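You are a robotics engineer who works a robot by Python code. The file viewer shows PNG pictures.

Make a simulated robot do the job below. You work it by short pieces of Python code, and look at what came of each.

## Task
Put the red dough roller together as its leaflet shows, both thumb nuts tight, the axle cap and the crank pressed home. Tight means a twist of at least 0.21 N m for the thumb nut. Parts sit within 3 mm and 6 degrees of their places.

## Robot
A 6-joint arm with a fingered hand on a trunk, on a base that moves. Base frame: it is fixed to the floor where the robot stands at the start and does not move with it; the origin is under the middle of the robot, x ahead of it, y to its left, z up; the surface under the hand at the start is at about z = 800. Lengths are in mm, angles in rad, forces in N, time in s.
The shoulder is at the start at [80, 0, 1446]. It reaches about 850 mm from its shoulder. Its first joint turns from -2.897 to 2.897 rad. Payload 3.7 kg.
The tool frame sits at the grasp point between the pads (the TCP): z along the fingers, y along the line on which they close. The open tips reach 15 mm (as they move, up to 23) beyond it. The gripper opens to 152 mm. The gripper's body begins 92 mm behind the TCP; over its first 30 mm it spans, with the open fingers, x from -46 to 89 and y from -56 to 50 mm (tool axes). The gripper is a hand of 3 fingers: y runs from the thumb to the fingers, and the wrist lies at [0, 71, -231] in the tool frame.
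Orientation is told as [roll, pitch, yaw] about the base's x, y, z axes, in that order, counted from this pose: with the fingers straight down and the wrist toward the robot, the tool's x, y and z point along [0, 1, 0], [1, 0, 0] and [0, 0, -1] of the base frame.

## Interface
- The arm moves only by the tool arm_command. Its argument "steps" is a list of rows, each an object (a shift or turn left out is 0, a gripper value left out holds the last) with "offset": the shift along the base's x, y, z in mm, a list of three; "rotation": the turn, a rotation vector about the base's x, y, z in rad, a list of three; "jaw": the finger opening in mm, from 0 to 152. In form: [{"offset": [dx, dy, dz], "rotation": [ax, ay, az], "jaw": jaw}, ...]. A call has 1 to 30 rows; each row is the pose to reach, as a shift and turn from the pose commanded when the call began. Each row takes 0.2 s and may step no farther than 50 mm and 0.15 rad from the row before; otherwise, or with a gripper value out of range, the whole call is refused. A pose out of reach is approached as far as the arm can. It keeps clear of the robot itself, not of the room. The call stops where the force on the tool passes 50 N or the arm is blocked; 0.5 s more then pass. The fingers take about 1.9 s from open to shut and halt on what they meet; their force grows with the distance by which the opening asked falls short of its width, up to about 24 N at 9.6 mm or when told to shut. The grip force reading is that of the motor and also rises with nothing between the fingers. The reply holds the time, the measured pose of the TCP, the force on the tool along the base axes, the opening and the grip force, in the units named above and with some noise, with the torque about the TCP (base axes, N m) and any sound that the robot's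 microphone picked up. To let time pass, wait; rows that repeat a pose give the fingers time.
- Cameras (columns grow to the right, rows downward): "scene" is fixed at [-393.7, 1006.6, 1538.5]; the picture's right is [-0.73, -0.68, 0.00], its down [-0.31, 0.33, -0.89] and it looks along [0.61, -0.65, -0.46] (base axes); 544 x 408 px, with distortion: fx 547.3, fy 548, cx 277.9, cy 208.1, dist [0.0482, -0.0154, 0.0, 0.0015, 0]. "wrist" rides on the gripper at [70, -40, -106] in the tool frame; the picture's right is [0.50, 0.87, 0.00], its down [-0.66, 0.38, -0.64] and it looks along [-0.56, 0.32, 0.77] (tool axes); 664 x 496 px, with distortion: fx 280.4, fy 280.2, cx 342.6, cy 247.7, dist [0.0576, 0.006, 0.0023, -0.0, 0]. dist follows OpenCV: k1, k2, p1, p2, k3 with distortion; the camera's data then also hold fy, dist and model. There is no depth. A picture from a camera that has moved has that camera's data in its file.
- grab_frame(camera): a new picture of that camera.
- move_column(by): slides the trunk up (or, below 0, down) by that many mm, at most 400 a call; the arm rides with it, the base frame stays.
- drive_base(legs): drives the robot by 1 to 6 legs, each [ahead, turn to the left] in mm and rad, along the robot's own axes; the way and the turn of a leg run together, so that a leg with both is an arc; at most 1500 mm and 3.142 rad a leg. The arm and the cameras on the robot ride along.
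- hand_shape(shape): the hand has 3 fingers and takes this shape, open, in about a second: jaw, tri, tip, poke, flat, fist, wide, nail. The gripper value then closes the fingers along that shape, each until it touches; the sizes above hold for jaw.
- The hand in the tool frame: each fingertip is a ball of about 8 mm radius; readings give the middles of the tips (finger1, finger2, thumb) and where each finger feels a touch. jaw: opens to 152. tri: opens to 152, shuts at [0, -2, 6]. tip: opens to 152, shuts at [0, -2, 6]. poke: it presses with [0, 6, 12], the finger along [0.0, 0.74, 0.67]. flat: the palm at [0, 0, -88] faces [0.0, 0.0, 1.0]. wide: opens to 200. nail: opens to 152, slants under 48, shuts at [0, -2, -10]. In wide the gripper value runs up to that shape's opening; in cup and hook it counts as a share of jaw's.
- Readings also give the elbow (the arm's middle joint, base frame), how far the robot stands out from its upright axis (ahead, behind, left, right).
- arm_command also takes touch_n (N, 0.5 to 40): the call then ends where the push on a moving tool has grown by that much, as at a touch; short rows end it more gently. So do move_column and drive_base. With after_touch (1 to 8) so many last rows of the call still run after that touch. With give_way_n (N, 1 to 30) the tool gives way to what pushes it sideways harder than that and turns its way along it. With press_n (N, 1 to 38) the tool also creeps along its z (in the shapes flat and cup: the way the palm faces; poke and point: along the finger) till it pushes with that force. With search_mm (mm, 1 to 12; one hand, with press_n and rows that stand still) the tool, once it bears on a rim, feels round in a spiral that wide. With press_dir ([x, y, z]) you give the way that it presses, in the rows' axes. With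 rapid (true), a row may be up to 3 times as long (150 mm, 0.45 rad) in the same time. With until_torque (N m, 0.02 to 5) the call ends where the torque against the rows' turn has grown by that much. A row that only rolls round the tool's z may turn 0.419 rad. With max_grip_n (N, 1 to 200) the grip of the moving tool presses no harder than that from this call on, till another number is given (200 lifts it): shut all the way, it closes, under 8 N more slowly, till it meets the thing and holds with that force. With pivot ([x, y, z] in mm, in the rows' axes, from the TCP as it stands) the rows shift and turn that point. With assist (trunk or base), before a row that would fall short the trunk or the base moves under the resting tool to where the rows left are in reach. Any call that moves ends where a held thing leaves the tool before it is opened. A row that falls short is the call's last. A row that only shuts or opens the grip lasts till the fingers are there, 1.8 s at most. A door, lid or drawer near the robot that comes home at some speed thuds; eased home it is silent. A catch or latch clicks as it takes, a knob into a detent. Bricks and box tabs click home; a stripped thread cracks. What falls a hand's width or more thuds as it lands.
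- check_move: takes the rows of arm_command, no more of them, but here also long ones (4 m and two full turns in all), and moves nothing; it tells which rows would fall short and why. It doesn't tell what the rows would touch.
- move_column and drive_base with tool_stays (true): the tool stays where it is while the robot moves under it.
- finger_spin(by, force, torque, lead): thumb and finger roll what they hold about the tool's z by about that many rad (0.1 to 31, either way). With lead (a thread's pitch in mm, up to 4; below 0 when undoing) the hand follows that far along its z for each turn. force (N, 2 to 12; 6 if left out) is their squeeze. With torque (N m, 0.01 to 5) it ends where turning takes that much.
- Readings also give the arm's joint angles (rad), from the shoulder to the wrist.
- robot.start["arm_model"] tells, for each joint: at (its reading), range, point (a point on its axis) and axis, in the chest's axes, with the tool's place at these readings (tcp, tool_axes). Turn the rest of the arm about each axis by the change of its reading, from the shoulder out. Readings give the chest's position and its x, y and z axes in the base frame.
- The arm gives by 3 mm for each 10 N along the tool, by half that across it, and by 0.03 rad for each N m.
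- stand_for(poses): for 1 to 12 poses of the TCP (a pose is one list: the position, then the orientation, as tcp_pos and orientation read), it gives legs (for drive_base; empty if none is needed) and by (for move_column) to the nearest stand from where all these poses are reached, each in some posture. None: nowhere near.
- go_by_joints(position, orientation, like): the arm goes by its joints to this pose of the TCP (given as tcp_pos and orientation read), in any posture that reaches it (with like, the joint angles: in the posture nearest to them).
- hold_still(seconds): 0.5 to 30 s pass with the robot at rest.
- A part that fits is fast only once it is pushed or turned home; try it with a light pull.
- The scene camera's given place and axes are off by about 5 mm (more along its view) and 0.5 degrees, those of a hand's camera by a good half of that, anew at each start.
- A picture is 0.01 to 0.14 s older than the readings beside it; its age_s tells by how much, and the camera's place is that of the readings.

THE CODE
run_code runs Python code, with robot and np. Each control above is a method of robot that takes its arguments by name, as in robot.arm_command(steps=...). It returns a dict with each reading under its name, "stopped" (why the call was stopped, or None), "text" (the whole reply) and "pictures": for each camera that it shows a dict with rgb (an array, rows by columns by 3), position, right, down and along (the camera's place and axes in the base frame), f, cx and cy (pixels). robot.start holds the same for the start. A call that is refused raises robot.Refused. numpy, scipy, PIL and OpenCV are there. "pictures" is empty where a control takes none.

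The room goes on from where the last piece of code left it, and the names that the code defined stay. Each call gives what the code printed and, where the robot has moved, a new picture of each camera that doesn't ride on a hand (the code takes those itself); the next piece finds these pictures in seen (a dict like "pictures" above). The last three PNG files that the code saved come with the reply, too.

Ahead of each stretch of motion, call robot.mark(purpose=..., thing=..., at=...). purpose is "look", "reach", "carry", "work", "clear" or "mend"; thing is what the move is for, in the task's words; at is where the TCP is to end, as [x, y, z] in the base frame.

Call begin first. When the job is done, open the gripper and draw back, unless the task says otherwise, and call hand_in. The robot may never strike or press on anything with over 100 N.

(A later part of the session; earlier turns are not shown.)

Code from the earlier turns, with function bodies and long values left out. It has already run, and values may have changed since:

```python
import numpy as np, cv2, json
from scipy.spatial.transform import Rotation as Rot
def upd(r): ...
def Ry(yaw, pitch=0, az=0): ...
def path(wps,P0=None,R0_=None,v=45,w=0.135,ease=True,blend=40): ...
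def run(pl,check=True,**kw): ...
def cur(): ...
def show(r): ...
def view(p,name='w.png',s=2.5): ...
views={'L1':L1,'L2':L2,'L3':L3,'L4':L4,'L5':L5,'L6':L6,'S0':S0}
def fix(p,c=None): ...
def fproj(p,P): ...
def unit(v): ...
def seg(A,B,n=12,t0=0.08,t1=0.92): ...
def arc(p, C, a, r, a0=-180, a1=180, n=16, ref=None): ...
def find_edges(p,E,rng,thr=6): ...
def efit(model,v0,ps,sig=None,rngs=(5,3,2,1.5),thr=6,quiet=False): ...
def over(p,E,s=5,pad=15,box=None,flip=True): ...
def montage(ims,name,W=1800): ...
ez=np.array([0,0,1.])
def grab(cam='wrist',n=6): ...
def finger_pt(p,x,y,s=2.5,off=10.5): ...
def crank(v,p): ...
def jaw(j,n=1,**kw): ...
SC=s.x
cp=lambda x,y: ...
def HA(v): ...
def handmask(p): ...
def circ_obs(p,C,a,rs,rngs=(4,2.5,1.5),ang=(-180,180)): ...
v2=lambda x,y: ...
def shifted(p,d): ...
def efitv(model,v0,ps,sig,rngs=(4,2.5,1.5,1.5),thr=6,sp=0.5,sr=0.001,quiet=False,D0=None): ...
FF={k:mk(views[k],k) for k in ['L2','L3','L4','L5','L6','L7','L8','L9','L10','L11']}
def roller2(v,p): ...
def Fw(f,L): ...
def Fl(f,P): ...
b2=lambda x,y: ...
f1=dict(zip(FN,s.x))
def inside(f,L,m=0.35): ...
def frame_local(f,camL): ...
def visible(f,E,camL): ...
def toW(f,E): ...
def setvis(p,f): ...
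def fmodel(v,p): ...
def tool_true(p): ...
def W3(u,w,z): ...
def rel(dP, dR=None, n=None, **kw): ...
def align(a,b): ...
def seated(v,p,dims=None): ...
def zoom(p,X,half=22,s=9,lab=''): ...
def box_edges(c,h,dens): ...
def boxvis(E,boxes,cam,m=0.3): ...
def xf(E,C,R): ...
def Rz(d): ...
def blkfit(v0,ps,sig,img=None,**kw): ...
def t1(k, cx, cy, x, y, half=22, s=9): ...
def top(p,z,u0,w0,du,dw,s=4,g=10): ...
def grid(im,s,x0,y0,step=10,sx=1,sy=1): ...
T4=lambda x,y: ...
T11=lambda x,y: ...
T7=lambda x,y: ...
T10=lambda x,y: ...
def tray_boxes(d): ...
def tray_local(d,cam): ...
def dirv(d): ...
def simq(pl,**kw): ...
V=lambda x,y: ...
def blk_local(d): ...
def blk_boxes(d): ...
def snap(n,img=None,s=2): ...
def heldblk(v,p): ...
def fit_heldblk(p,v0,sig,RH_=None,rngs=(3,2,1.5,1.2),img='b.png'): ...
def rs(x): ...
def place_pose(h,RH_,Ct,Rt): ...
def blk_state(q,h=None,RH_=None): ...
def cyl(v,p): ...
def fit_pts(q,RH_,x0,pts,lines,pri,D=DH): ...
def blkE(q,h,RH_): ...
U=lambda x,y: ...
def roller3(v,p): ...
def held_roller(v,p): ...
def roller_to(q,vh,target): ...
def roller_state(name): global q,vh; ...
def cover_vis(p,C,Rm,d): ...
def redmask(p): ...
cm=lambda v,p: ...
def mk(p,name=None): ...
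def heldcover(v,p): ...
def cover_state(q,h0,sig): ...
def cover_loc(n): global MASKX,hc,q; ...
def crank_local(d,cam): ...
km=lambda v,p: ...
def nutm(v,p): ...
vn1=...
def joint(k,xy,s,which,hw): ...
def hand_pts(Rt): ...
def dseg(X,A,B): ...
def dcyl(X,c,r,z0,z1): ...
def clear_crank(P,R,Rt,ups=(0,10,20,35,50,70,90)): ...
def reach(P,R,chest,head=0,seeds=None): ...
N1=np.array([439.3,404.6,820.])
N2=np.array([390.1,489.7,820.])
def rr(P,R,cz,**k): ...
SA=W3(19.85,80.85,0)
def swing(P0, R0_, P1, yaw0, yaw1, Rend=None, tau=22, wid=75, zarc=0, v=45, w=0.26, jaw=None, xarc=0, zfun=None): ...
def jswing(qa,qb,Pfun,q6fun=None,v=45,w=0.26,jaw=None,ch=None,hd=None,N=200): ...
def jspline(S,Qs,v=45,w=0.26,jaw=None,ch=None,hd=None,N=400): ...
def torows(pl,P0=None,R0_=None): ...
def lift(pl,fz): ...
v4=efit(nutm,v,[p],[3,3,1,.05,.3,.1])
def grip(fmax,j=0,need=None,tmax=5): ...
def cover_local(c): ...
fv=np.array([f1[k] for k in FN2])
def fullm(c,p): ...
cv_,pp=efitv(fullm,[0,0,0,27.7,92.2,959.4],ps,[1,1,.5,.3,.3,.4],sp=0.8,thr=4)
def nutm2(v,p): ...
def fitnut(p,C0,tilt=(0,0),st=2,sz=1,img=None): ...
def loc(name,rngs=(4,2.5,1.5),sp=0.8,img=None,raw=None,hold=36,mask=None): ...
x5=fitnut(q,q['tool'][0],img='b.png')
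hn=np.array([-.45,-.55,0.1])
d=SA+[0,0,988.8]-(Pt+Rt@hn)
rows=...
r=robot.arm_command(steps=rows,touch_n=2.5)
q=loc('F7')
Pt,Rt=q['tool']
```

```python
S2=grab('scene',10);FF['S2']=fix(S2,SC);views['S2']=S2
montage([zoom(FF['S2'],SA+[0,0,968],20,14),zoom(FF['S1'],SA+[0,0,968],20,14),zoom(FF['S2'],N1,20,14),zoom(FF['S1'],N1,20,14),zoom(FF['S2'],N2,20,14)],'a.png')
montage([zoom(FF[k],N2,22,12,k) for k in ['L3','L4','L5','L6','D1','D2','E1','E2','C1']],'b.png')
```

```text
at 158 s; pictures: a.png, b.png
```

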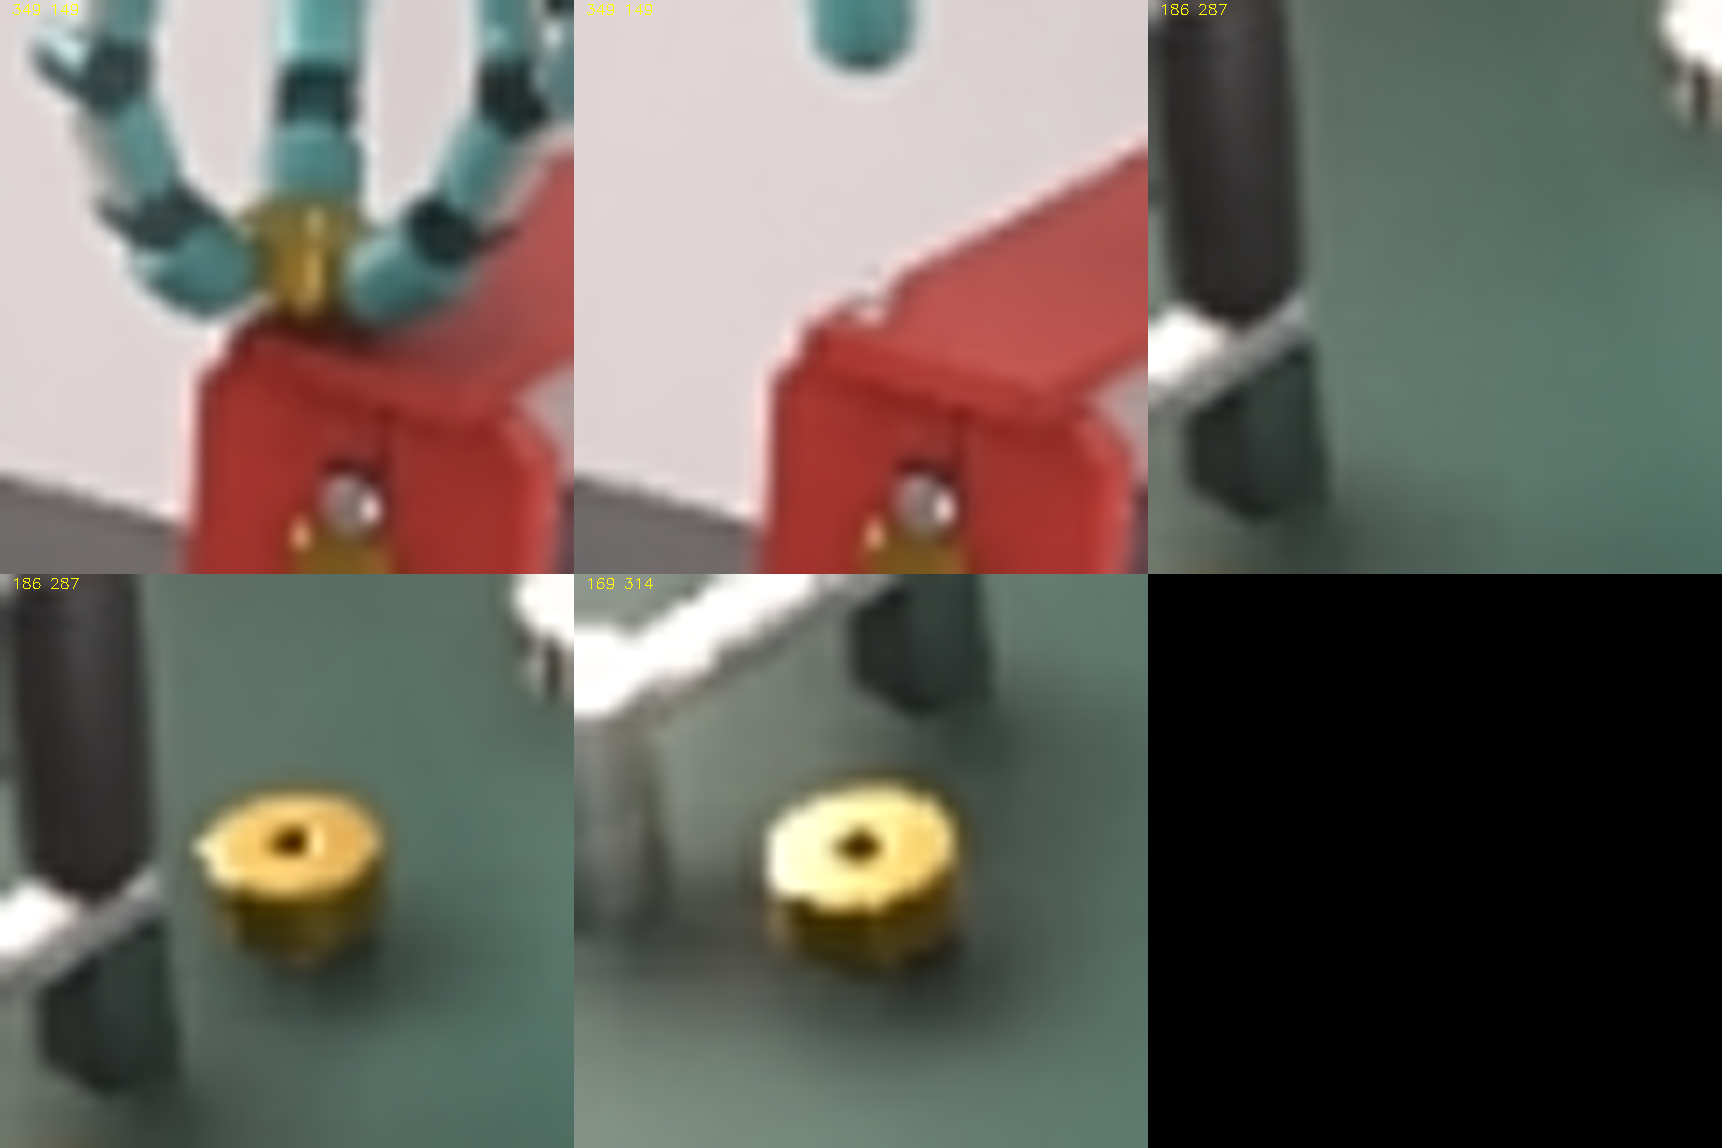

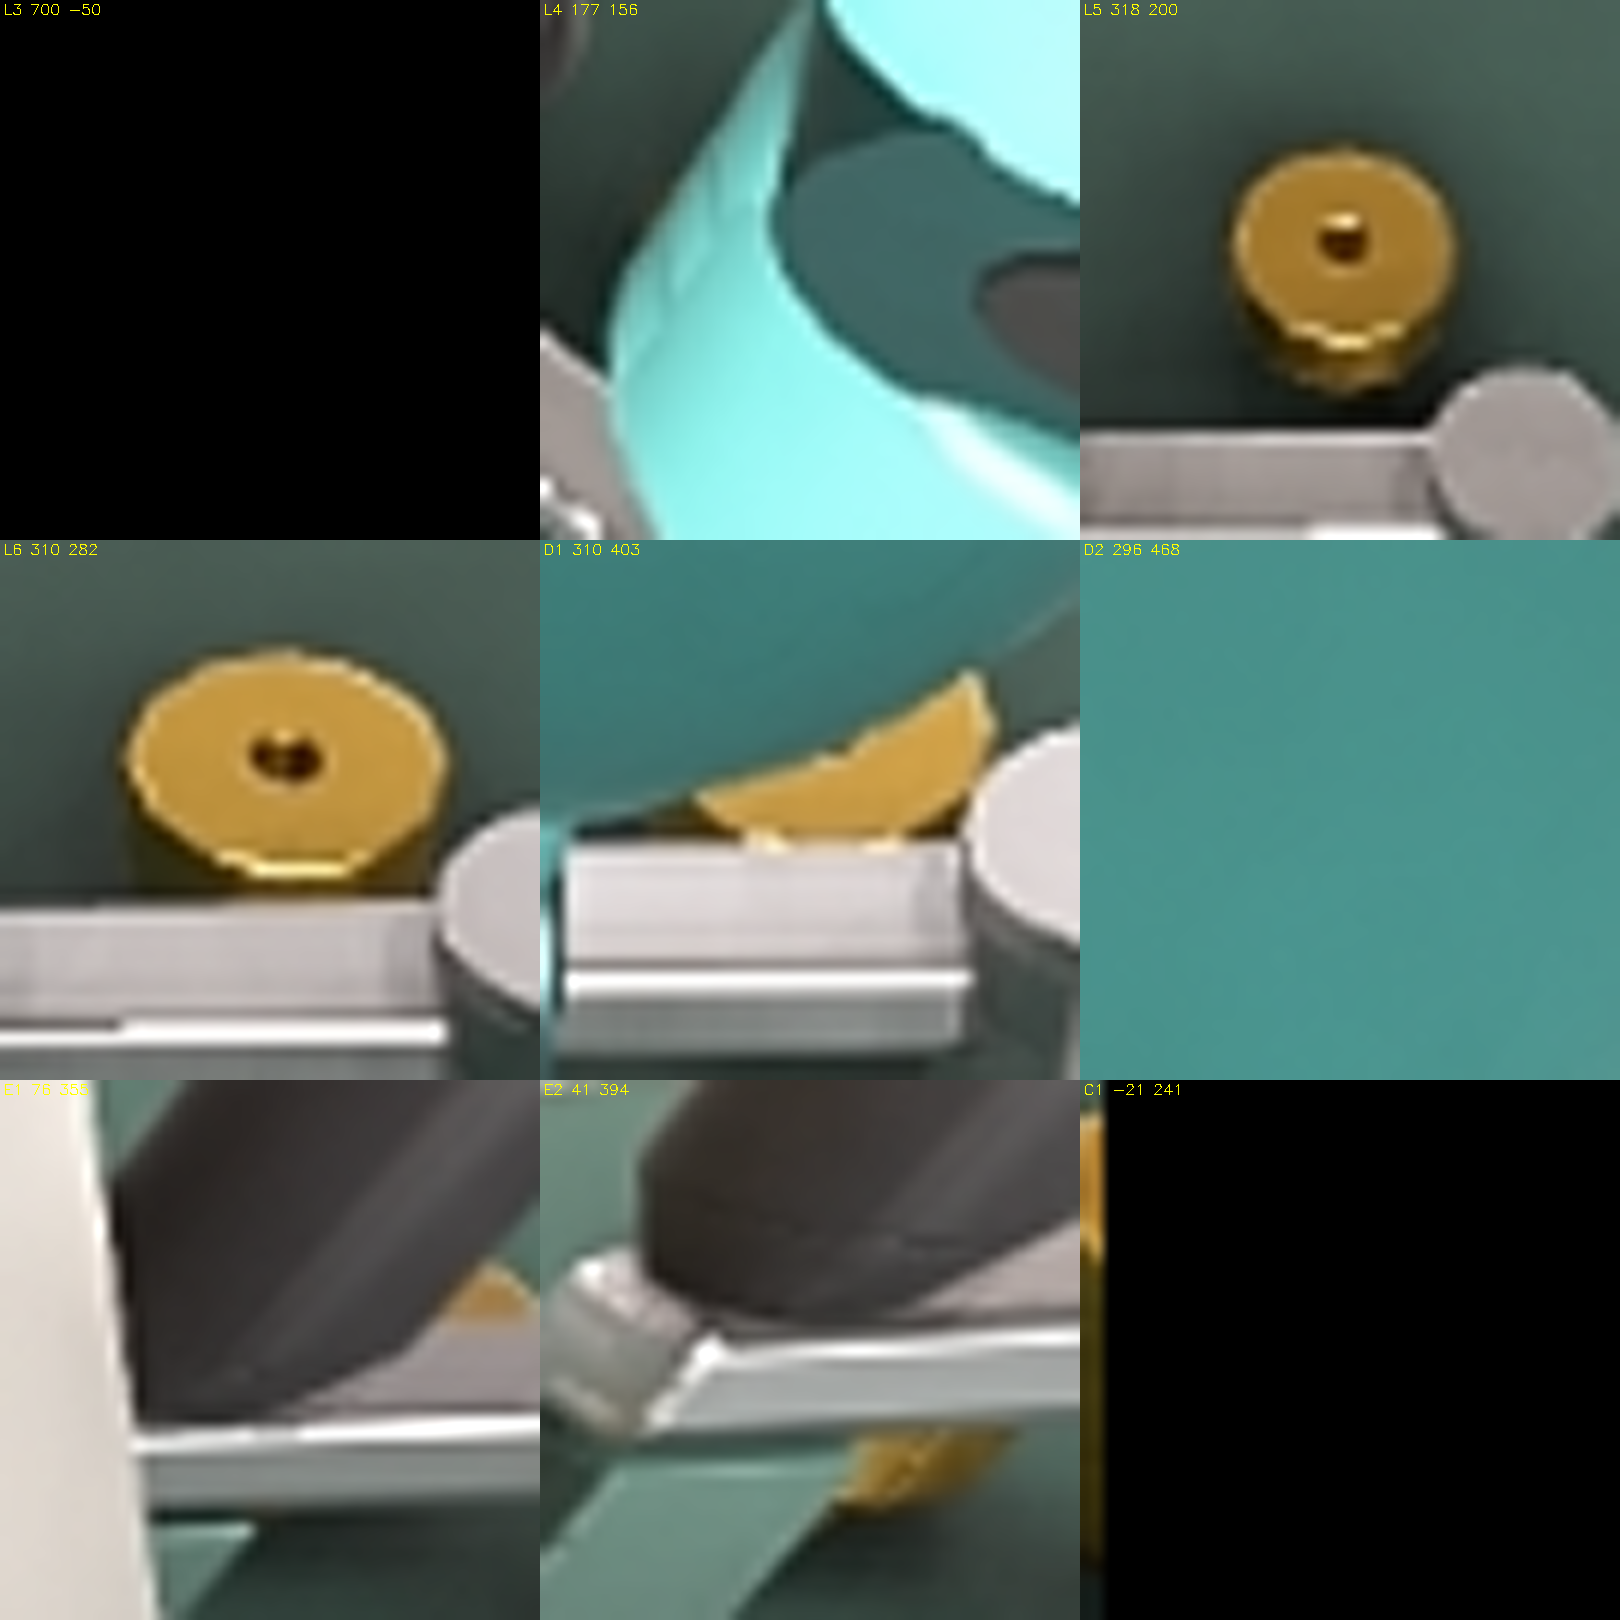

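```python
robot.mark(purpose='work',thing='first thumb nut',at=[464.6,-221.7,977])
r=robot.finger_spin(by=22,force=8,torque=0.3,lead=1.0);show(r);print(r['text'])
q=loc('F8');x=fitnut(q,np.r_[SA[:2],977.5],img='b.png',sz=1)
view(views['F8'],'w.png',2)
```

```text
t 218.3 stop None Pcam [ 465.03 -221.28  976.91] Ocam [-1.2   0.69 83.72] P [463.3, -222.2, 976.5] F [-0.4, -0.7, 0.1] T [0.01, 0.01, -0.03] w 33.3 g 0.1 q [ 0.37  0.42  1.69 -0.7  -1.81 -2.1 ] chest [-0.8, 0.3, 1396.5]
   > mean force: [0.11, -0.02, -0.17]
   > fingers rolled: 4.887
   > strokes: 9
time_s: 218.3
tcp_pos: [463.3, -222.2, 976.5]
orientation: [-0.022, 0.011, 1.461]
contact_force: [-0.4, -0.7, 0.1]
mean force: [0.11, -0.02, -0.17]
wrist_torque: [0.01, 0.01, -0.03]
gripper_width: 33.3
grip_force: 0.1
shape: tip
fingertips: [[22.1, 13.6, 6.3], [-21.9, 12.6, 6.3], [0.1, -25.6, 5.9]]
joint angles: [0.367, 0.422, 0.0, 1.693, -0.702, -1.81, -2.1]
elbow: [242.8, -62.3, 1098.2]
trunk travel left (down, up): [-757.0, 83.0]
robot x, y, heading: [0.5, -1.1, -0.002]
stands out: [529.0, 268.0, 304.0, 304.0]
chest position: [-0.8, 0.3, 1396.5]
chest axes: [[1.0, 0.0, 0.0], [0.0, 1.0, 0.0001], [0.0, -0.0001, 1.0]]
fingers rolled: 4.887
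strokes: 9
loc F8 shift [-0.84 -1.42 -0.57] n 92 med 0.15 tool in frame [ 19.42  79.84 976.35]
nut [ 464.82 -221.69  978.64   -1.3     0.14   12.88   14.05   11.72    3.23] res 0.24
at 218 s; pictures: scene, b.png, w.png
```

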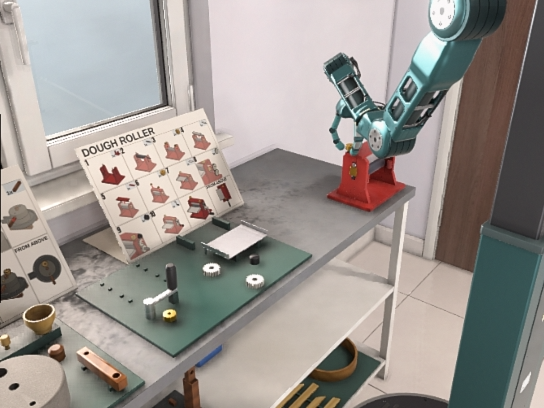

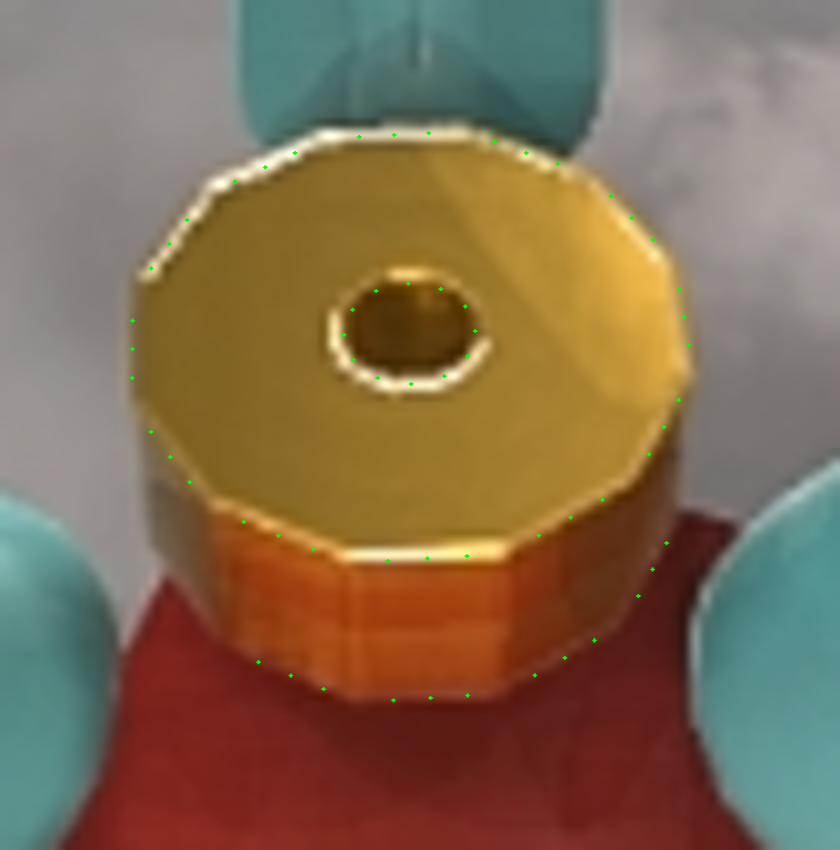

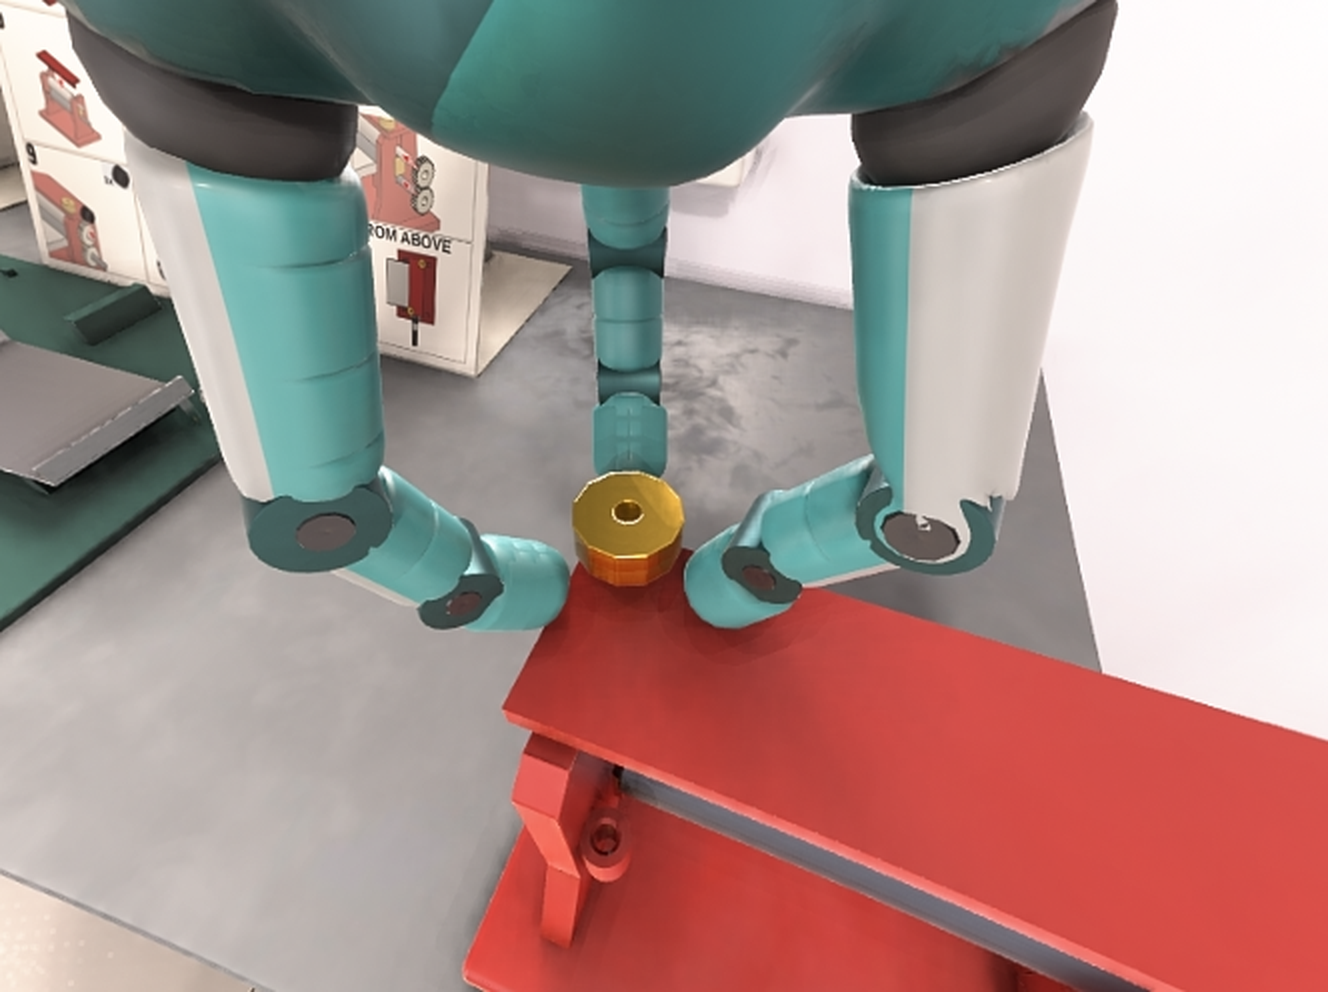

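```python
def turnrows(a,step=0.3,dP=None,jaw=None):
    n=int(np.ceil(abs(a)/step+0.8));wt=np.ones(n);wt[0]=.6;wt[-1]=.6;f=np.cumsum(wt)/wt.sum();z=-cur()[1][:,2]
    return [dict(rotation=(z*a*x).tolist(),**({'offset':(np.array(dP)*x).tolist()} if dP is not None else {}),**({'jaw':jaw} if jaw is not None else {})) for x in f]
for y in (140,137,135,70,67,64): print(y,rr(SA+[0,0,977],Ry(y),1396.5))
Pt,Rt=FF['F8']['tool'];P0,R0_=cur()
tgt=SA+[0,0,977]-Ry(135)@hn*[1,1,0]
pl=path([(P0+(tgt-Pt),Ry(135))],w=0.14)
r=run(pl)
q=loc('F9');Pt,Rt=q['tool'];print('grip centre - stud',Pt+Rt@hn-SA)
```

```text
140 (np.float64(0.03), [0.49, 0.32, 1.87, -0.13, -1.51, -2.97])
137 (np.float64(0.08), [0.48, 0.32, 1.87, -0.17, -1.51, -2.92])
135 (np.float64(0.11), [0.48, 0.33, 1.86, -0.2, -1.52, -2.89])
70 (np.float64(0.06), [0.36, 0.49, 1.59, -0.76, -1.94, -1.92])
67 (np.float64(0.04), [0.36, 0.5, 1.57, -0.77, -1.97, -1.88])
64 (np.float64(0.01), [0.36, 0.51, 1.55, -0.78, -1.99, -1.84])
t 220.3 stop None Pcam [ 463.99 -219.89  977.08] Ocam [ -0.2    0.23 134.81] P [462.8, -221.1, 976.3] F [0.0, -0.4, -0.3] T [0.02, -0.01, -0.01] w 33.3 g 0.0 q [ 0.48  0.32  1.87 -0.2  -1.51 -2.88] chest [-0.8, 0.3, 1396.5]
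loc F9 shift [ 0.31 -1.1   0.15] n 39 med 0.11 tool in frame [ 19.58  81.55 977.17]
grip centre - stud [  0.38   0.6  977.07]
at 220 s; pictures: scene
```

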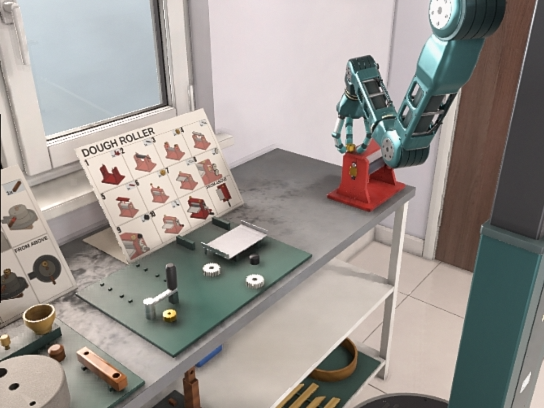

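```python
def brief(r,lab=''):
    upd(r);print(lab,'t',r['time_s'],'stop',r['stopped'],'P',r['tcp_pos'],'O',np.degrees(r['orientation']).round(1),'F',r['contact_force'],'T',r['wrist_torque'],'w',r['gripper_width'],'g',r['grip_force'],[l for l in r['text'].split('\n') if l.startswith(('sound','mean','heard'))])
r=robot.arm_command(steps=[{'jaw':0}],max_grip_n=8);brief(r,'close')
try:
    r=robot.arm_command(steps=turnrows(-np.radians(67),0.3),until_torque=0.2);brief(r,'turn')
except robot.Refused as e: print(e)
print(r['text'])
q=loc('F10');x=fitnut(q,np.r_[SA[:2],978],img='b.png',sz=1)
```

```text
close t 222.3 stop None P [462.8, -221.1, 975.8] O [ -0.3   0.3 134.8] F [1.1, -2.7, 0.4] T [-0.06, -0.01, 0.01] w 22.4 g 7.0 ['mean force: [0.83, -0.84, -0.04]']
turn t 223.8 stop None P [463.6, -219.7, 976.1] O [-0.8 -0.5 67.7] F [2.0, -0.5, -0.1] T [-0.03, 0.0, 0.05] w 23.6 g 7.8 []
time_s: 223.8
tcp_pos: [463.6, -219.7, 976.1]
orientation: [-0.014, -0.008, 1.182]
contact_force: [2.0, -0.5, -0.1]
wrist_torque: [-0.03, 0.0, 0.05]
gripper_width: 23.6
grip_force: 7.8
shape: tip
fingertips: [[15.9, 8.6, 6.1], [-17.7, 9.6, 5.8], [0.1, -20.8, 5.7]]
touch: [[11.2, 6.0, 5.6], [-14.0, 5.6, 6.1], [-0.2, -14.0, 5.6]]
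joint angles: [0.365, 0.483, 0.0, 1.595, -0.759, -1.96, -1.885]
elbow: [254.3, -68.0, 1114.4]
joints allow a turn about the tool's z of: [0.0, -1.222]
trunk travel left (down, up): [-757.0, 83.0]
robot x, y, heading: [0.5, -1.1, -0.002]
stands out: [545.0, 268.0, 304.0, 304.0]
chest position: [0.5, -0.6, 1397.1]
chest axes: [[1.0, 0.0002, -0.0005], [-0.0002, 1.0, 0.0001], [0.0005, -0.0001, 1.0]]
loc F10 shift [-0.17 -1.31  0.25] n 126 med 0.30 tool in frame [ 19.41  81.7  976.26]
nut [ 464.77 -221.46  978.43    0.95    0.05    7.69   14.04   11.73    3.23] res 0.19
at 224 s; pictures: scene, b.png
```

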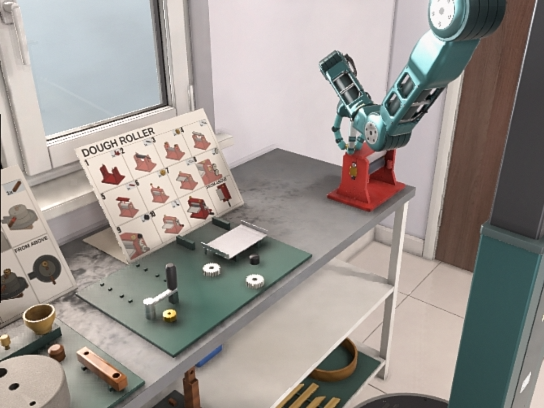

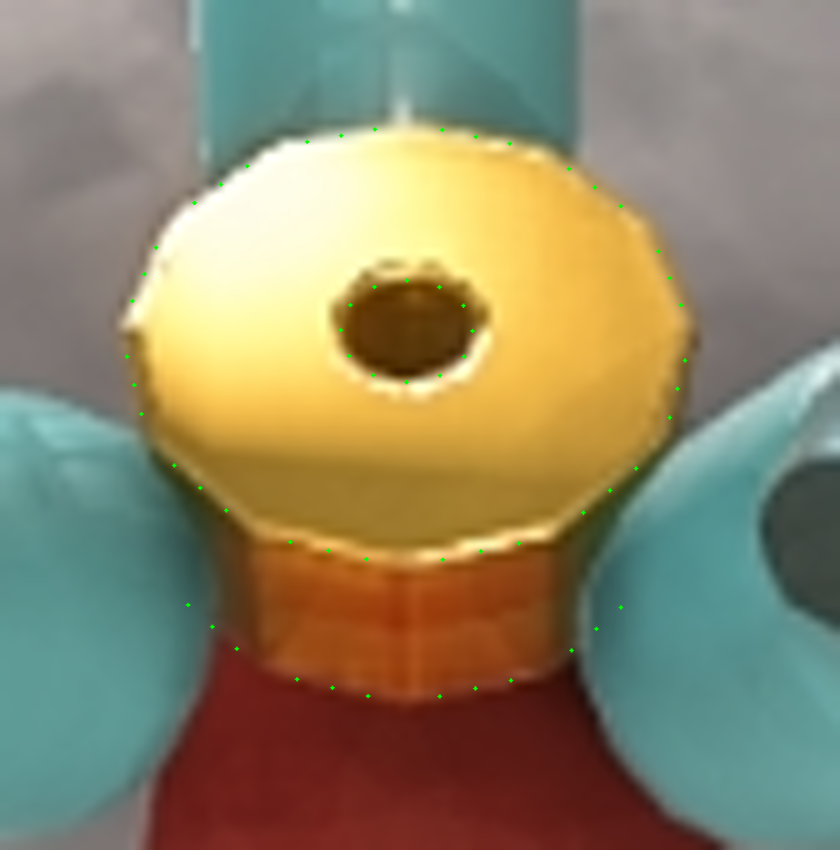

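```python
def stroke(ang,S,name,tq=0.2,fm=8,step=0.3,op=34):
    back=[{'jaw':op}]+turnrows(np.radians(ang),0.4)
    back.append(dict(back[-1],jaw=0))
    r=robot.arm_command(steps=back,max_grip_n=fm);brief(r,'regrip')
    if r['stopped']: return r
    r=robot.arm_command(steps=turnrows(-np.radians(ang),step),until_torque=tq);brief(r,'turn')
    q=loc(name);x=fitnut(q,np.r_[S[:2],977.8],sz=1)
    return r
for i in range(4):
    r=stroke(67,SA,'G%d'%i)
    if r['stopped'] or abs(r['wrist_torque'][2])>0.12: break
view(views['G%d'%i],'w.png',2)
```

```text
regrip t 227.2 stop None P [463.6, -219.4, 976.2] O [ -0.5   0.7 135.1] F [1.4, -1.1, 0.5] T [-0.02, -0.05, 0.06] w 20.9 g 5.2 []
turn t 228.8 stop None P [464.5, -221.2, 976.5] O [-1.1 -0.2 67.8] F [3.1, -3.2, 0.0] T [-0.06, 0.01, 0.04] w 21.8 g 7.4 []
loc G0 shift [-0.46 -0.8  -0.01] n 128 med 0.26 tool in frame [ 20.39  81.26 976.23]
nut [ 464.77 -221.48  978.36    0.86    0.08    0.21   14.05   11.67    3.2 ] res 0.20
regrip t 233.0 stop None P [463.8, -217.8, 976.1] O [ -0.4   0.5 135.2] F [-1.8, 0.8, -0.1] T [0.01, 0.01, 0.01] w 24.9 g 5.6 []
turn t 234.6 stop None P [464.5, -219.7, 976.2] O [-1.1  0.2 67.7] F [3.9, 1.9, 0.0] T [0.03, -0.03, 0.04] w 24.6 g 8.2 []
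loc G1 shift [ 0.19 -1.59  0.3 ] n 131 med 0.23 tool in frame [ 20.61  81.86 976.92]
nut [ 464.48 -221.51  978.43    0.59   -0.11   24.33   14.05   11.68    3.21] res 0.17
regrip t 238.4 stop None P [463.6, -221.2, 977.2] O [ -0.3   1.1 135. ] F [2.2, -1.1, -0.7] T [-0.04, -0.04, -0.02] w 24.6 g 5.5 []
turn t 239.9 stop None P [464.0, -220.2, 975.2] O [-1.   0.3 68. ] F [2.5, -1.6, 1.1] T [-0.03, -0.02, 0.07] w 24.3 g 7.4 []
loc G2 shift [-1.17 -1.79  0.91] n 122 med 0.30 tool in frame [ 20.08  80.87 976.88]
nut [ 464.58 -221.56  978.24    0.28    0.04   18.64   14.05   11.73    3.24] res 0.18
regrip t 243.0 stop None P [463.9, -220.2, 974.8] O [ -0.3   0.5 134.9] F [0.0, 0.5, -0.2] T [0.01, 0.03, -0.03] w 23.4 g 6.0 []
turn t 244.4 stop None P [464.9, -221.9, 975.6] O [-0.9  0.4 68.1] F [1.0, -0.2, -0.3] T [0.02, 0.0, 0.06] w 22.7 g 5.0 []
loc G3 shift [ 0.19 -2.    0.16] n 127 med 0.25 tool in frame [ 19.86  80.76 976.2 ]
nut [ 464.65 -221.54  978.05    0.71    0.07   17.76   14.05   11.69    3.21] res 0.19
at 244 s; pictures: scene, w.png
```

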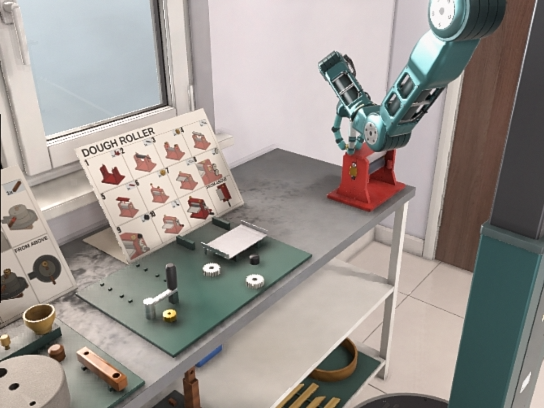

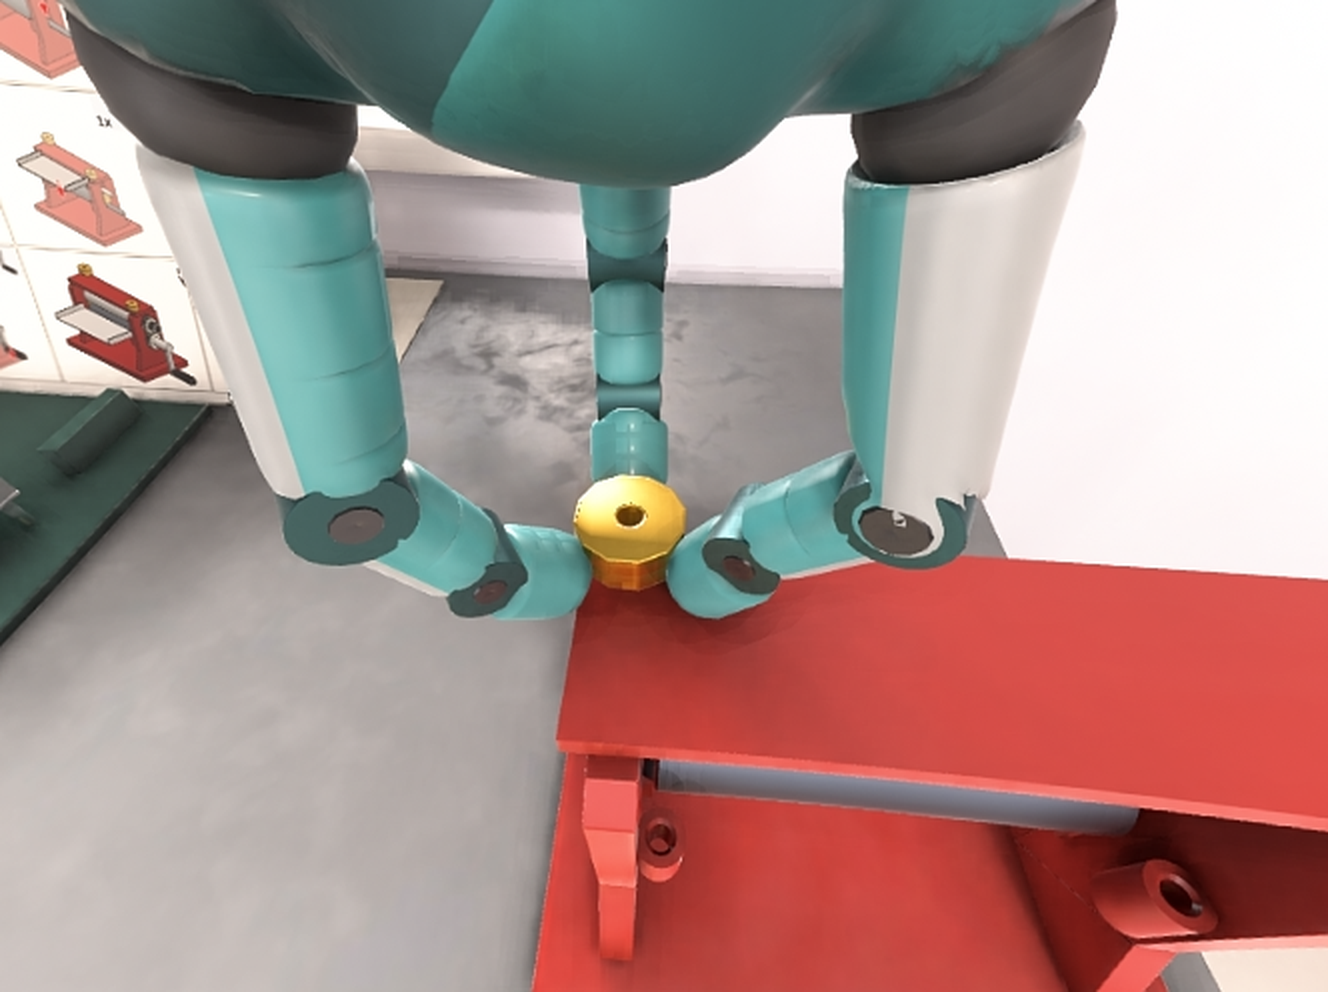

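```python
def nutz(q,S):
    x=fitnut(q,np.r_[S[:2],978],sz=1);d=x[:3]-q['position'];h=unit(d*[1,1,0]);t=((S-q['position'])@h)/(d@h);X=q['position']+d*t;return X
for k in ['F7','F8','F9','F10','G0','G1','G2','G3']: print(k,nutz(FF[k],SA))
```

```text
nut [ 464.82 -220.9   978.61    0.39    1.32   17.31   14.05   11.74    3.16] res 0.24
F7 [ 464.46 -221.67  979.72]
nut [ 464.8  -221.7   978.67   -1.29    0.15   12.92   14.05   11.72    3.23] res 0.24
F8 [ 464.61 -221.78  978.93]
nut [ 464.66 -221.78  979.22    0.08   -0.04   12.91   14.05   11.78    3.15] res 0.19
F9 [ 464.66 -221.75  979.18]
nut [ 464.77 -221.46  978.43    0.95    0.05    7.69   14.04   11.73    3.23] res 0.19
F10 [ 464.54 -221.5   978.7 ]
nut [ 464.75 -221.49  978.39    0.88    0.11    0.23   14.05   11.68    3.2 ] res 0.20
G0 [ 464.55 -221.52  978.65]
nut [ 464.44 -221.51  978.49    0.59   -0.08   24.49   14.05   11.67    3.21] res 0.18
G1 [ 464.55 -221.49  978.35]
nut [ 464.56 -221.56  978.26    0.34    0.04  -10.95   14.05   11.72    3.23] res 0.18
G2 [ 464.55 -221.56  978.27]
nut [ 464.65 -221.54  978.06    0.65    0.07   17.5    14.05   11.69    3.21] res 0.19
G3 [ 464.55 -221.55  978.18]
at 244 s; pictures: none, as the robot has not moved
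```

```python
for i in range(4,12):
    r=stroke(67,SA,'G%d'%i)
    if r['stopped'] or abs(r['wrist_torque'][2])>0.12: break
view(views['G%d'%i],'w.png',2);print(nutz(FF['G%d'%i],SA))
```

```text
regrip t 247.8 stop None P [465.2, -219.8, 975.9] O [  0.1   0.7 135.2] F [0.6, -0.3, 0.0] T [-0.03, -0.02, -0.02] w 23.3 g 5.8 []
turn t 249.3 stop None P [464.1, -222.2, 975.5] O [-1.   0.5 67.4] F [2.2, -0.6, -0.5] T [-0.02, -0.02, 0.02] w 22.8 g 7.8 []
loc G4 shift [-0.04 -1.09  0.54] n 133 med 0.21 tool in frame [ 20.07  80.73 976.59]
nut [ 464.7  -221.51  977.73    0.67   -0.18   14.25   14.05   11.71    3.22] res 0.19
regrip t 252.8 stop None P [463.8, -221.5, 976.5] O [  0.3   1.1 134.9] F [1.1, -0.8, -0.6] T [-0.07, -0.06, 0.04] w 22.1 g 5.3 []
turn t 254.3 stop None P [464.5, -221.6, 976.1] O [-1.3  1.  67.7] F [3.4, -0.6, 0.5] T [-0.04, -0.02, 0.05] w 23.2 g 7.6 []
loc G5 shift [ 1.74 -1.07 -1.16] n 112 med 0.52 tool in frame [ 22.46  81.11 975.75]
nut [ 467.45 -221.67  976.53    0.82    0.02   10.6    14.04   11.7     3.2 ] res 0.19
regrip t 257.8 stop None P [462.8, -219.9, 977.2] O [  0.6   1.5 135. ] F [0.0, -0.6, -0.5] T [-0.02, 0.01, 0.04] w 25.0 g 8.3 []
turn t 259.2 stop None P [463.9, -221.0, 976.6] O [-1.4  1.3 67.7] F [3.6, 0.9, -0.3] T [0.01, -0.01, 0.06] w 24.4 g 7.6 []
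loc G6 shift [-0.03 -0.48 -0.25] n 132 med 0.20 tool in frame [ 19.87  81.24 976.94]
nut [ 464.42 -221.58  977.58    0.78   -0.13   32.14   14.04   11.7     3.22] res 0.20
regrip t 262.8 stop None P [462.3, -219.6, 976.3] O [  0.7   1.5 135. ] F [0.6, -0.6, -0.6] T [-0.03, -0.04, 0.01] w 24.4 g 7.4 []
turn t 264.3 stop None P [464.5, -220.5, 975.4] O [-1.1  1.4 67.8] F [2.7, -0.8, 0.0] T [-0.02, 0.0, 0.0] w 24.4 g 8.0 []
loc G7 shift [ 0.17 -1.75 -0.  ] n 133 med 0.21 tool in frame [ 19.91  81.19 976.3 ]
nut [ 464.4  -221.55  977.53    0.59   -0.12   25.18   14.05   11.67    3.2 ] res 0.18
regrip t 268.3 stop None P [463.1, -220.2, 977.8] O [  1.1   1.6 134.9] F [0.2, -2.2, -0.1] T [-0.04, 0.01, -0.04] w 24.0 g 8.3 []
turn t 269.8 stop None P [463.6, -221.0, 977.1] O [-1.1  1.7 67.7] F [1.8, -2.6, 0.6] T [-0.03, 0.01, 0.01] w 23.3 g 7.1 []
loc G8 shift [-0.38 -1.28 -0.22] n 134 med 0.21 tool in frame [ 19.86  81.91 977.41]
nut [ 464.43 -221.62  977.36    0.35    0.22   20.33   14.05   11.65    3.2 ] res 0.18
regrip t 273.0 stop None P [462.3, -220.6, 977.4] O [  1.    1.5 134.8] F [-0.1, -0.3, 0.4] T [-0.03, 0.03, -0.02] w 23.3 g 5.2 []
turn t 274.5 stop None P [462.8, -220.0, 976.4] O [-1.   1.9 67.9] F [3.2, -1.6, 0.2] T [-0.03, -0.01, 0.05] w 24.6 g 7.0 []
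loc G9 shift [-0.13 -0.2  -0.42] n 133 med 0.17 tool in frame [ 19.22  82.28 976.96]
nut [ 464.3  -221.68  977.55    0.46   -0.02   17.47   14.05   11.69    3.21] res 0.16
regrip t 278.0 stop None P [461.8, -219.5, 977.8] O [  1.7   1.8 135. ] F [1.6, -1.3, -0.7] T [-0.01, -0.02, -0.03] w 24.0 g 7.2 []
turn t 279.5 stop None P [462.3, -219.7, 977.7] O [-1.5  1.9 67.6] F [3.9, -2.3, -0.6] T [0.02, 0.0, 0.06] w 23.5 g 8.1 []
loc G10 shift [ 1.12 -1.13  0.49] n 134 med 0.20 tool in frame [ 19.79  82.14 977.58]
nut [ 464.31 -221.59  977.16    0.17    0.12   15.65   14.05   11.65    3.19] res 0.12
regrip t 283.3 stop None P [461.9, -219.4, 977.9] O [  1.3   1.9 135.3] F [-0.9, 1.1, 0.0] T [-0.01, 0.01, -0.02] w 26.2 g 5.6 []
turn t 285.0 stop None P [463.5, -219.2, 976.9] O [-1.1  1.9 67.6] F [0.3, 1.2, 0.5] T [0.01, 0.0, 0.02] w 25.2 g 6.7 []
loc G11 shift [-0.72 -1.35 -0.23] n 131 med 0.18 tool in frame [ 20.03  82.48 977.13]
nut [ 464.34 -221.63  976.9     0.57   -0.01   14.09   14.05   11.64    3.2 ] res 0.16
nut [ 464.33 -221.63  976.91    0.52    0.01   14.12   14.05   11.64    3.2 ] res 0.16
[ 464.57 -221.61  976.6 ]
at 285 s; pictures: scene, w.png
```

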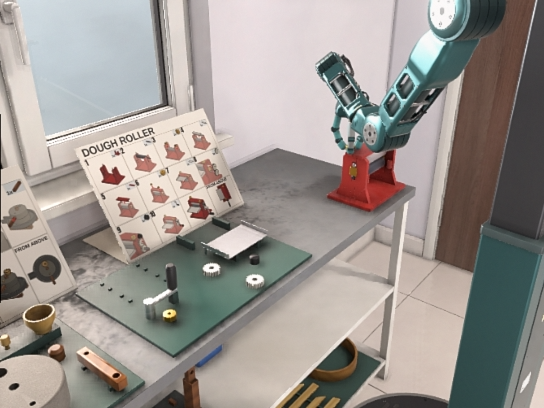

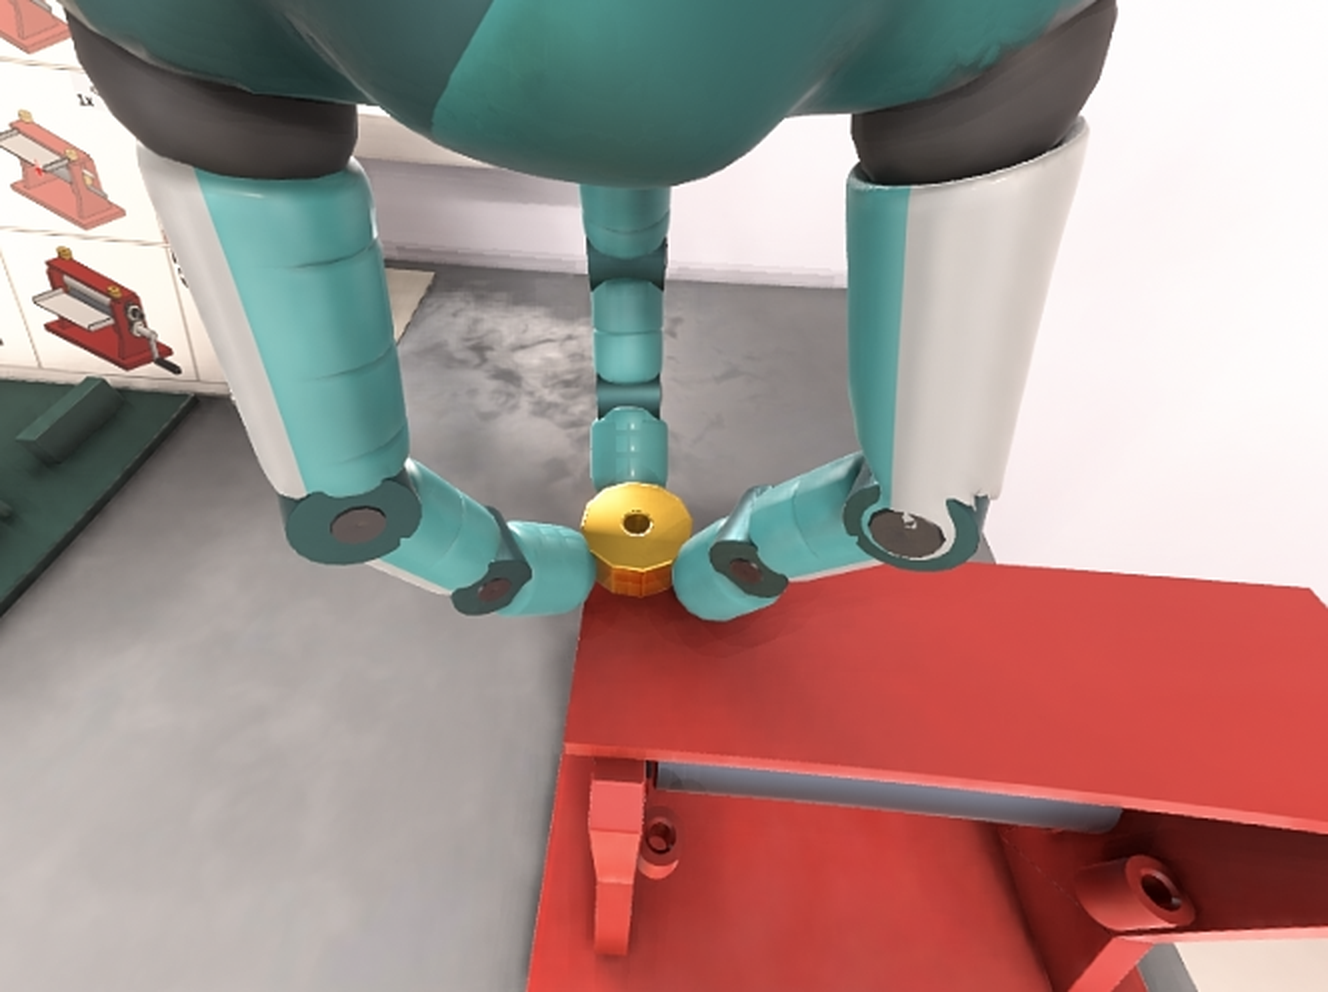

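```python
def turnrows(a,step=0.3,dP=None,fixR=None):
    n=int(np.ceil(abs(a)/step+0.8));wt=np.ones(n);wt[0]=.6;wt[-1]=.6;f=np.cumsum(wt)/wt.sum()
    fixR=np.zeros(3) if fixR is None else fixR;dP=np.zeros(3) if dP is None else np.array(dP)
    return [dict(rotation=(Rot.from_rotvec(ez*a*x)*Rot.from_rotvec(fixR*x)).as_rotvec().tolist(),offset=(dP*x).tolist()) for x in f]
def stroke(ang,S,name,tq=0.2,fm=8,step=0.3,op=34,corr=None,tang=None):
    if corr is not None:
        Pt,Rt=corr['tool'];dP=(S+[0,0,976.5]-(Pt+Rt@hn))*.8;fx=align(Rt[:,2],-ez)*.8
        back=[{'jaw':op}]+turnrows(np.radians(ang),0.14,dP,fx)
    else: back=[{'jaw':op}]+turnrows(np.radians(ang),0.4)
    back.append(dict(back[-1],jaw=0))
    r=robot.arm_command(steps=back,max_grip_n=fm);brief(r,'regrip')
    if r['stopped']: return r
    r=robot.arm_command(steps=turnrows(-np.radians(tang or ang),step),until_torque=tq);brief(r,'turn')
    q=loc(name);print(nutz(q,S))
    return r
for i in range(12,17):
    r=stroke(67,SA,'G%d'%i,corr=FF['G11'] if i==12 else None)
    if r['stopped'] or abs(r['wrist_torque'][2])>0.12: break
```

```text
regrip t 290.1 stop None P [464.3, -220.1, 974.9] O [ -0.3   0.7 134.9] F [1.8, 1.5, 0.4] T [0.02, 0.01, 0.02] w 25.3 g 8.7 []
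turn t 291.6 stop None P [464.6, -220.0, 976.4] O [-0.3  0.7 67.7] F [5.7, 0.9, -0.3] T [0.03, -0.01, 0.01] w 25.7 g 8.4 []
loc G12 shift [-0.88 -2.1   1.03] n 126 med 0.23 tool in frame [ 20.57  81.63 976.13]
nut [ 464.45 -221.51  976.51    0.73    0.14    9.04   14.04   11.61    3.19] res 0.14
[ 464.55 -221.5   976.39]
regrip t 295.3 stop None P [464.1, -221.3, 975.0] O [ -0.1   0.6 135.2] F [0.5, -0.5, 0.1] T [-0.02, -0.04, 0.04] w 24.7 g 5.9 []
turn t 296.8 stop None P [464.3, -221.0, 975.1] O [-0.2  0.6 67.7] F [3.5, -0.7, 1.3] T [-0.01, -0.03, 0.0] w 22.6 g 7.1 []
loc G13 shift [-1.05 -0.9   0.73] n 133 med 0.29 tool in frame [ 19.02  80.92 976.59]
nut [ 464.47 -221.68  976.54    0.69   -0.02   30.83   14.05   11.63    3.19] res 0.12
[ 464.57 -221.67  976.41]
regrip t 300.2 stop None P [462.4, -221.2, 975.7] O [ -0.1   0.3 135.2] F [-0.1, 1.2, 1.0] T [0.03, -0.01, 0.03] w 25.6 g 5.6 []
turn t 301.7 stop None P [463.7, -220.0, 975.8] O [-0.6  0.6 67.8] F [4.6, 1.9, -0.8] T [0.04, -0.02, 0.03] w 25.7 g 8.0 []
loc G14 shift [-0.05 -1.75  0.15] n 128 med 0.25 tool in frame [ 18.99  81.61 976.26]
nut [ 464.52 -221.54  976.27    0.38   -0.04   24.18   14.04   11.65    3.21] res 0.19
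[ 464.55 -221.53  976.24]
regrip t 305.2 stop None P [463.1, -222.0, 975.5] O [ -0.3   0.5 134.8] F [-0.3, -0.3, -0.4] T [-0.04, 0.0, -0.02] w 24.4 g 5.7 []
turn t 306.6 stop None P [461.8, -220.9, 975.7] O [-0.2  0.3 67.6] F [0.8, 1.5, 0.5] T [-0.02, 0.03, 0.03] w 24.5 g 6.4 []
loc G15 shift [ 0.17 -1.46 -0.21] n 133 med 0.25 tool in frame [ 18.89  81.18 975.7 ]
nut [ 464.88 -221.45  975.42    0.29   -0.4    -8.7    14.04   11.7     3.22] res 0.21
[ 464.55 -221.5   975.85]
regrip t 310.1 stop None P [463.5, -220.4, 977.0] O [ -0.1   0.4 134.7] F [1.6, -0.6, 0.0] T [-0.04, -0.01, 0.0] w 24.3 g 5.3 []
turn t 311.5 stop None P [464.0, -220.2, 976.8] O [-0.4  0.5 67.8] F [3.7, 0.4, 0.5] T [0.0, -0.07, 0.04] w 23.8 g 7.7 []
loc G16 shift [-0.39 -0.91  0.25] n 129 med 0.22 tool in frame [ 19.38  81.2  976.71]
nut [ 464.56 -221.53  975.83    0.6    -0.15   19.06   14.04   11.66    3.22] res 0.22
[ 464.55 -221.53  975.84]
at 311 s; pictures: scene
```

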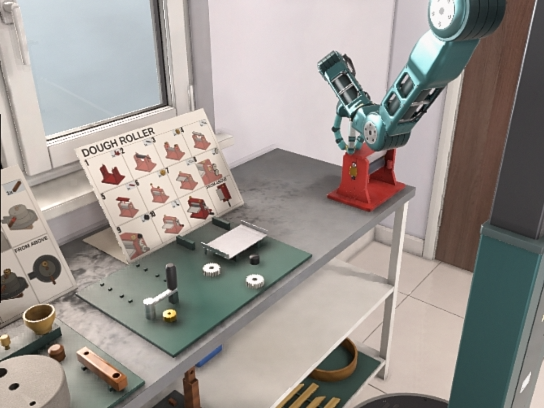

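```python
for i in range(17,23):
    r=stroke(67,SA,'G%d'%i,step=.36)
    if r['stopped'] or abs(r['wrist_torque'][2])>0.12: break
S3=grab('scene',10);FF['S3']=fix(S3,SC);views['S3']=S3
montage([zoom(FF['S3'],SA+[0,0,968],20,14),zoom(FF['S2'],SA+[0,0,968],20,14),zoom(FF['G%d'%i],SA+[0,0,970],40,7)],'a.png')
```

```text
regrip t 315.0 stop None P [463.7, -220.9, 976.7] O [ -0.3   0.4 134.9] F [1.2, -0.1, -0.2] T [-0.03, -0.03, -0.01] w 23.1 g 6.5 []
turn t 316.5 stop None P [463.7, -220.7, 976.5] O [-0.5  0.5 67.8] F [2.5, -1.1, 0.5] T [0.0, -0.01, 0.09] w 22.4 g 8.4 []
loc G17 shift [ 1.82 -0.8  -1.8 ] n 111 med 0.53 tool in frame [ 22.19  80.62 973.93]
nut [ 467.7  -221.45  973.15    0.54    0.03   21.39   14.04   11.62    3.21] res 0.21
[ 464.61 -221.93  977.18]
regrip t 319.8 stop None P [462.6, -221.5, 977.5] O [ -0.3   0.4 135. ] F [-0.1, 0.2, 0.3] T [0.05, 0.0, -0.03] w 25.1 g 5.6 []
turn t 321.4 stop None P [463.3, -219.8, 975.2] O [-0.2  0.6 68.1] F [1.0, 2.2, 0.1] T [0.03, 0.01, 0.18] w 24.8 g 8.0 []
loc G18 shift [-0.54 -0.34 -0.19] n 128 med 0.22 tool in frame [ 18.9   81.46 976.52]
nut [ 464.28 -221.71  976.3     0.56   -0.07   28.08   14.04   11.71    3.19] res 0.18
[ 464.57 -221.66  975.92]
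at 321 s; pictures: scene, a.png
```

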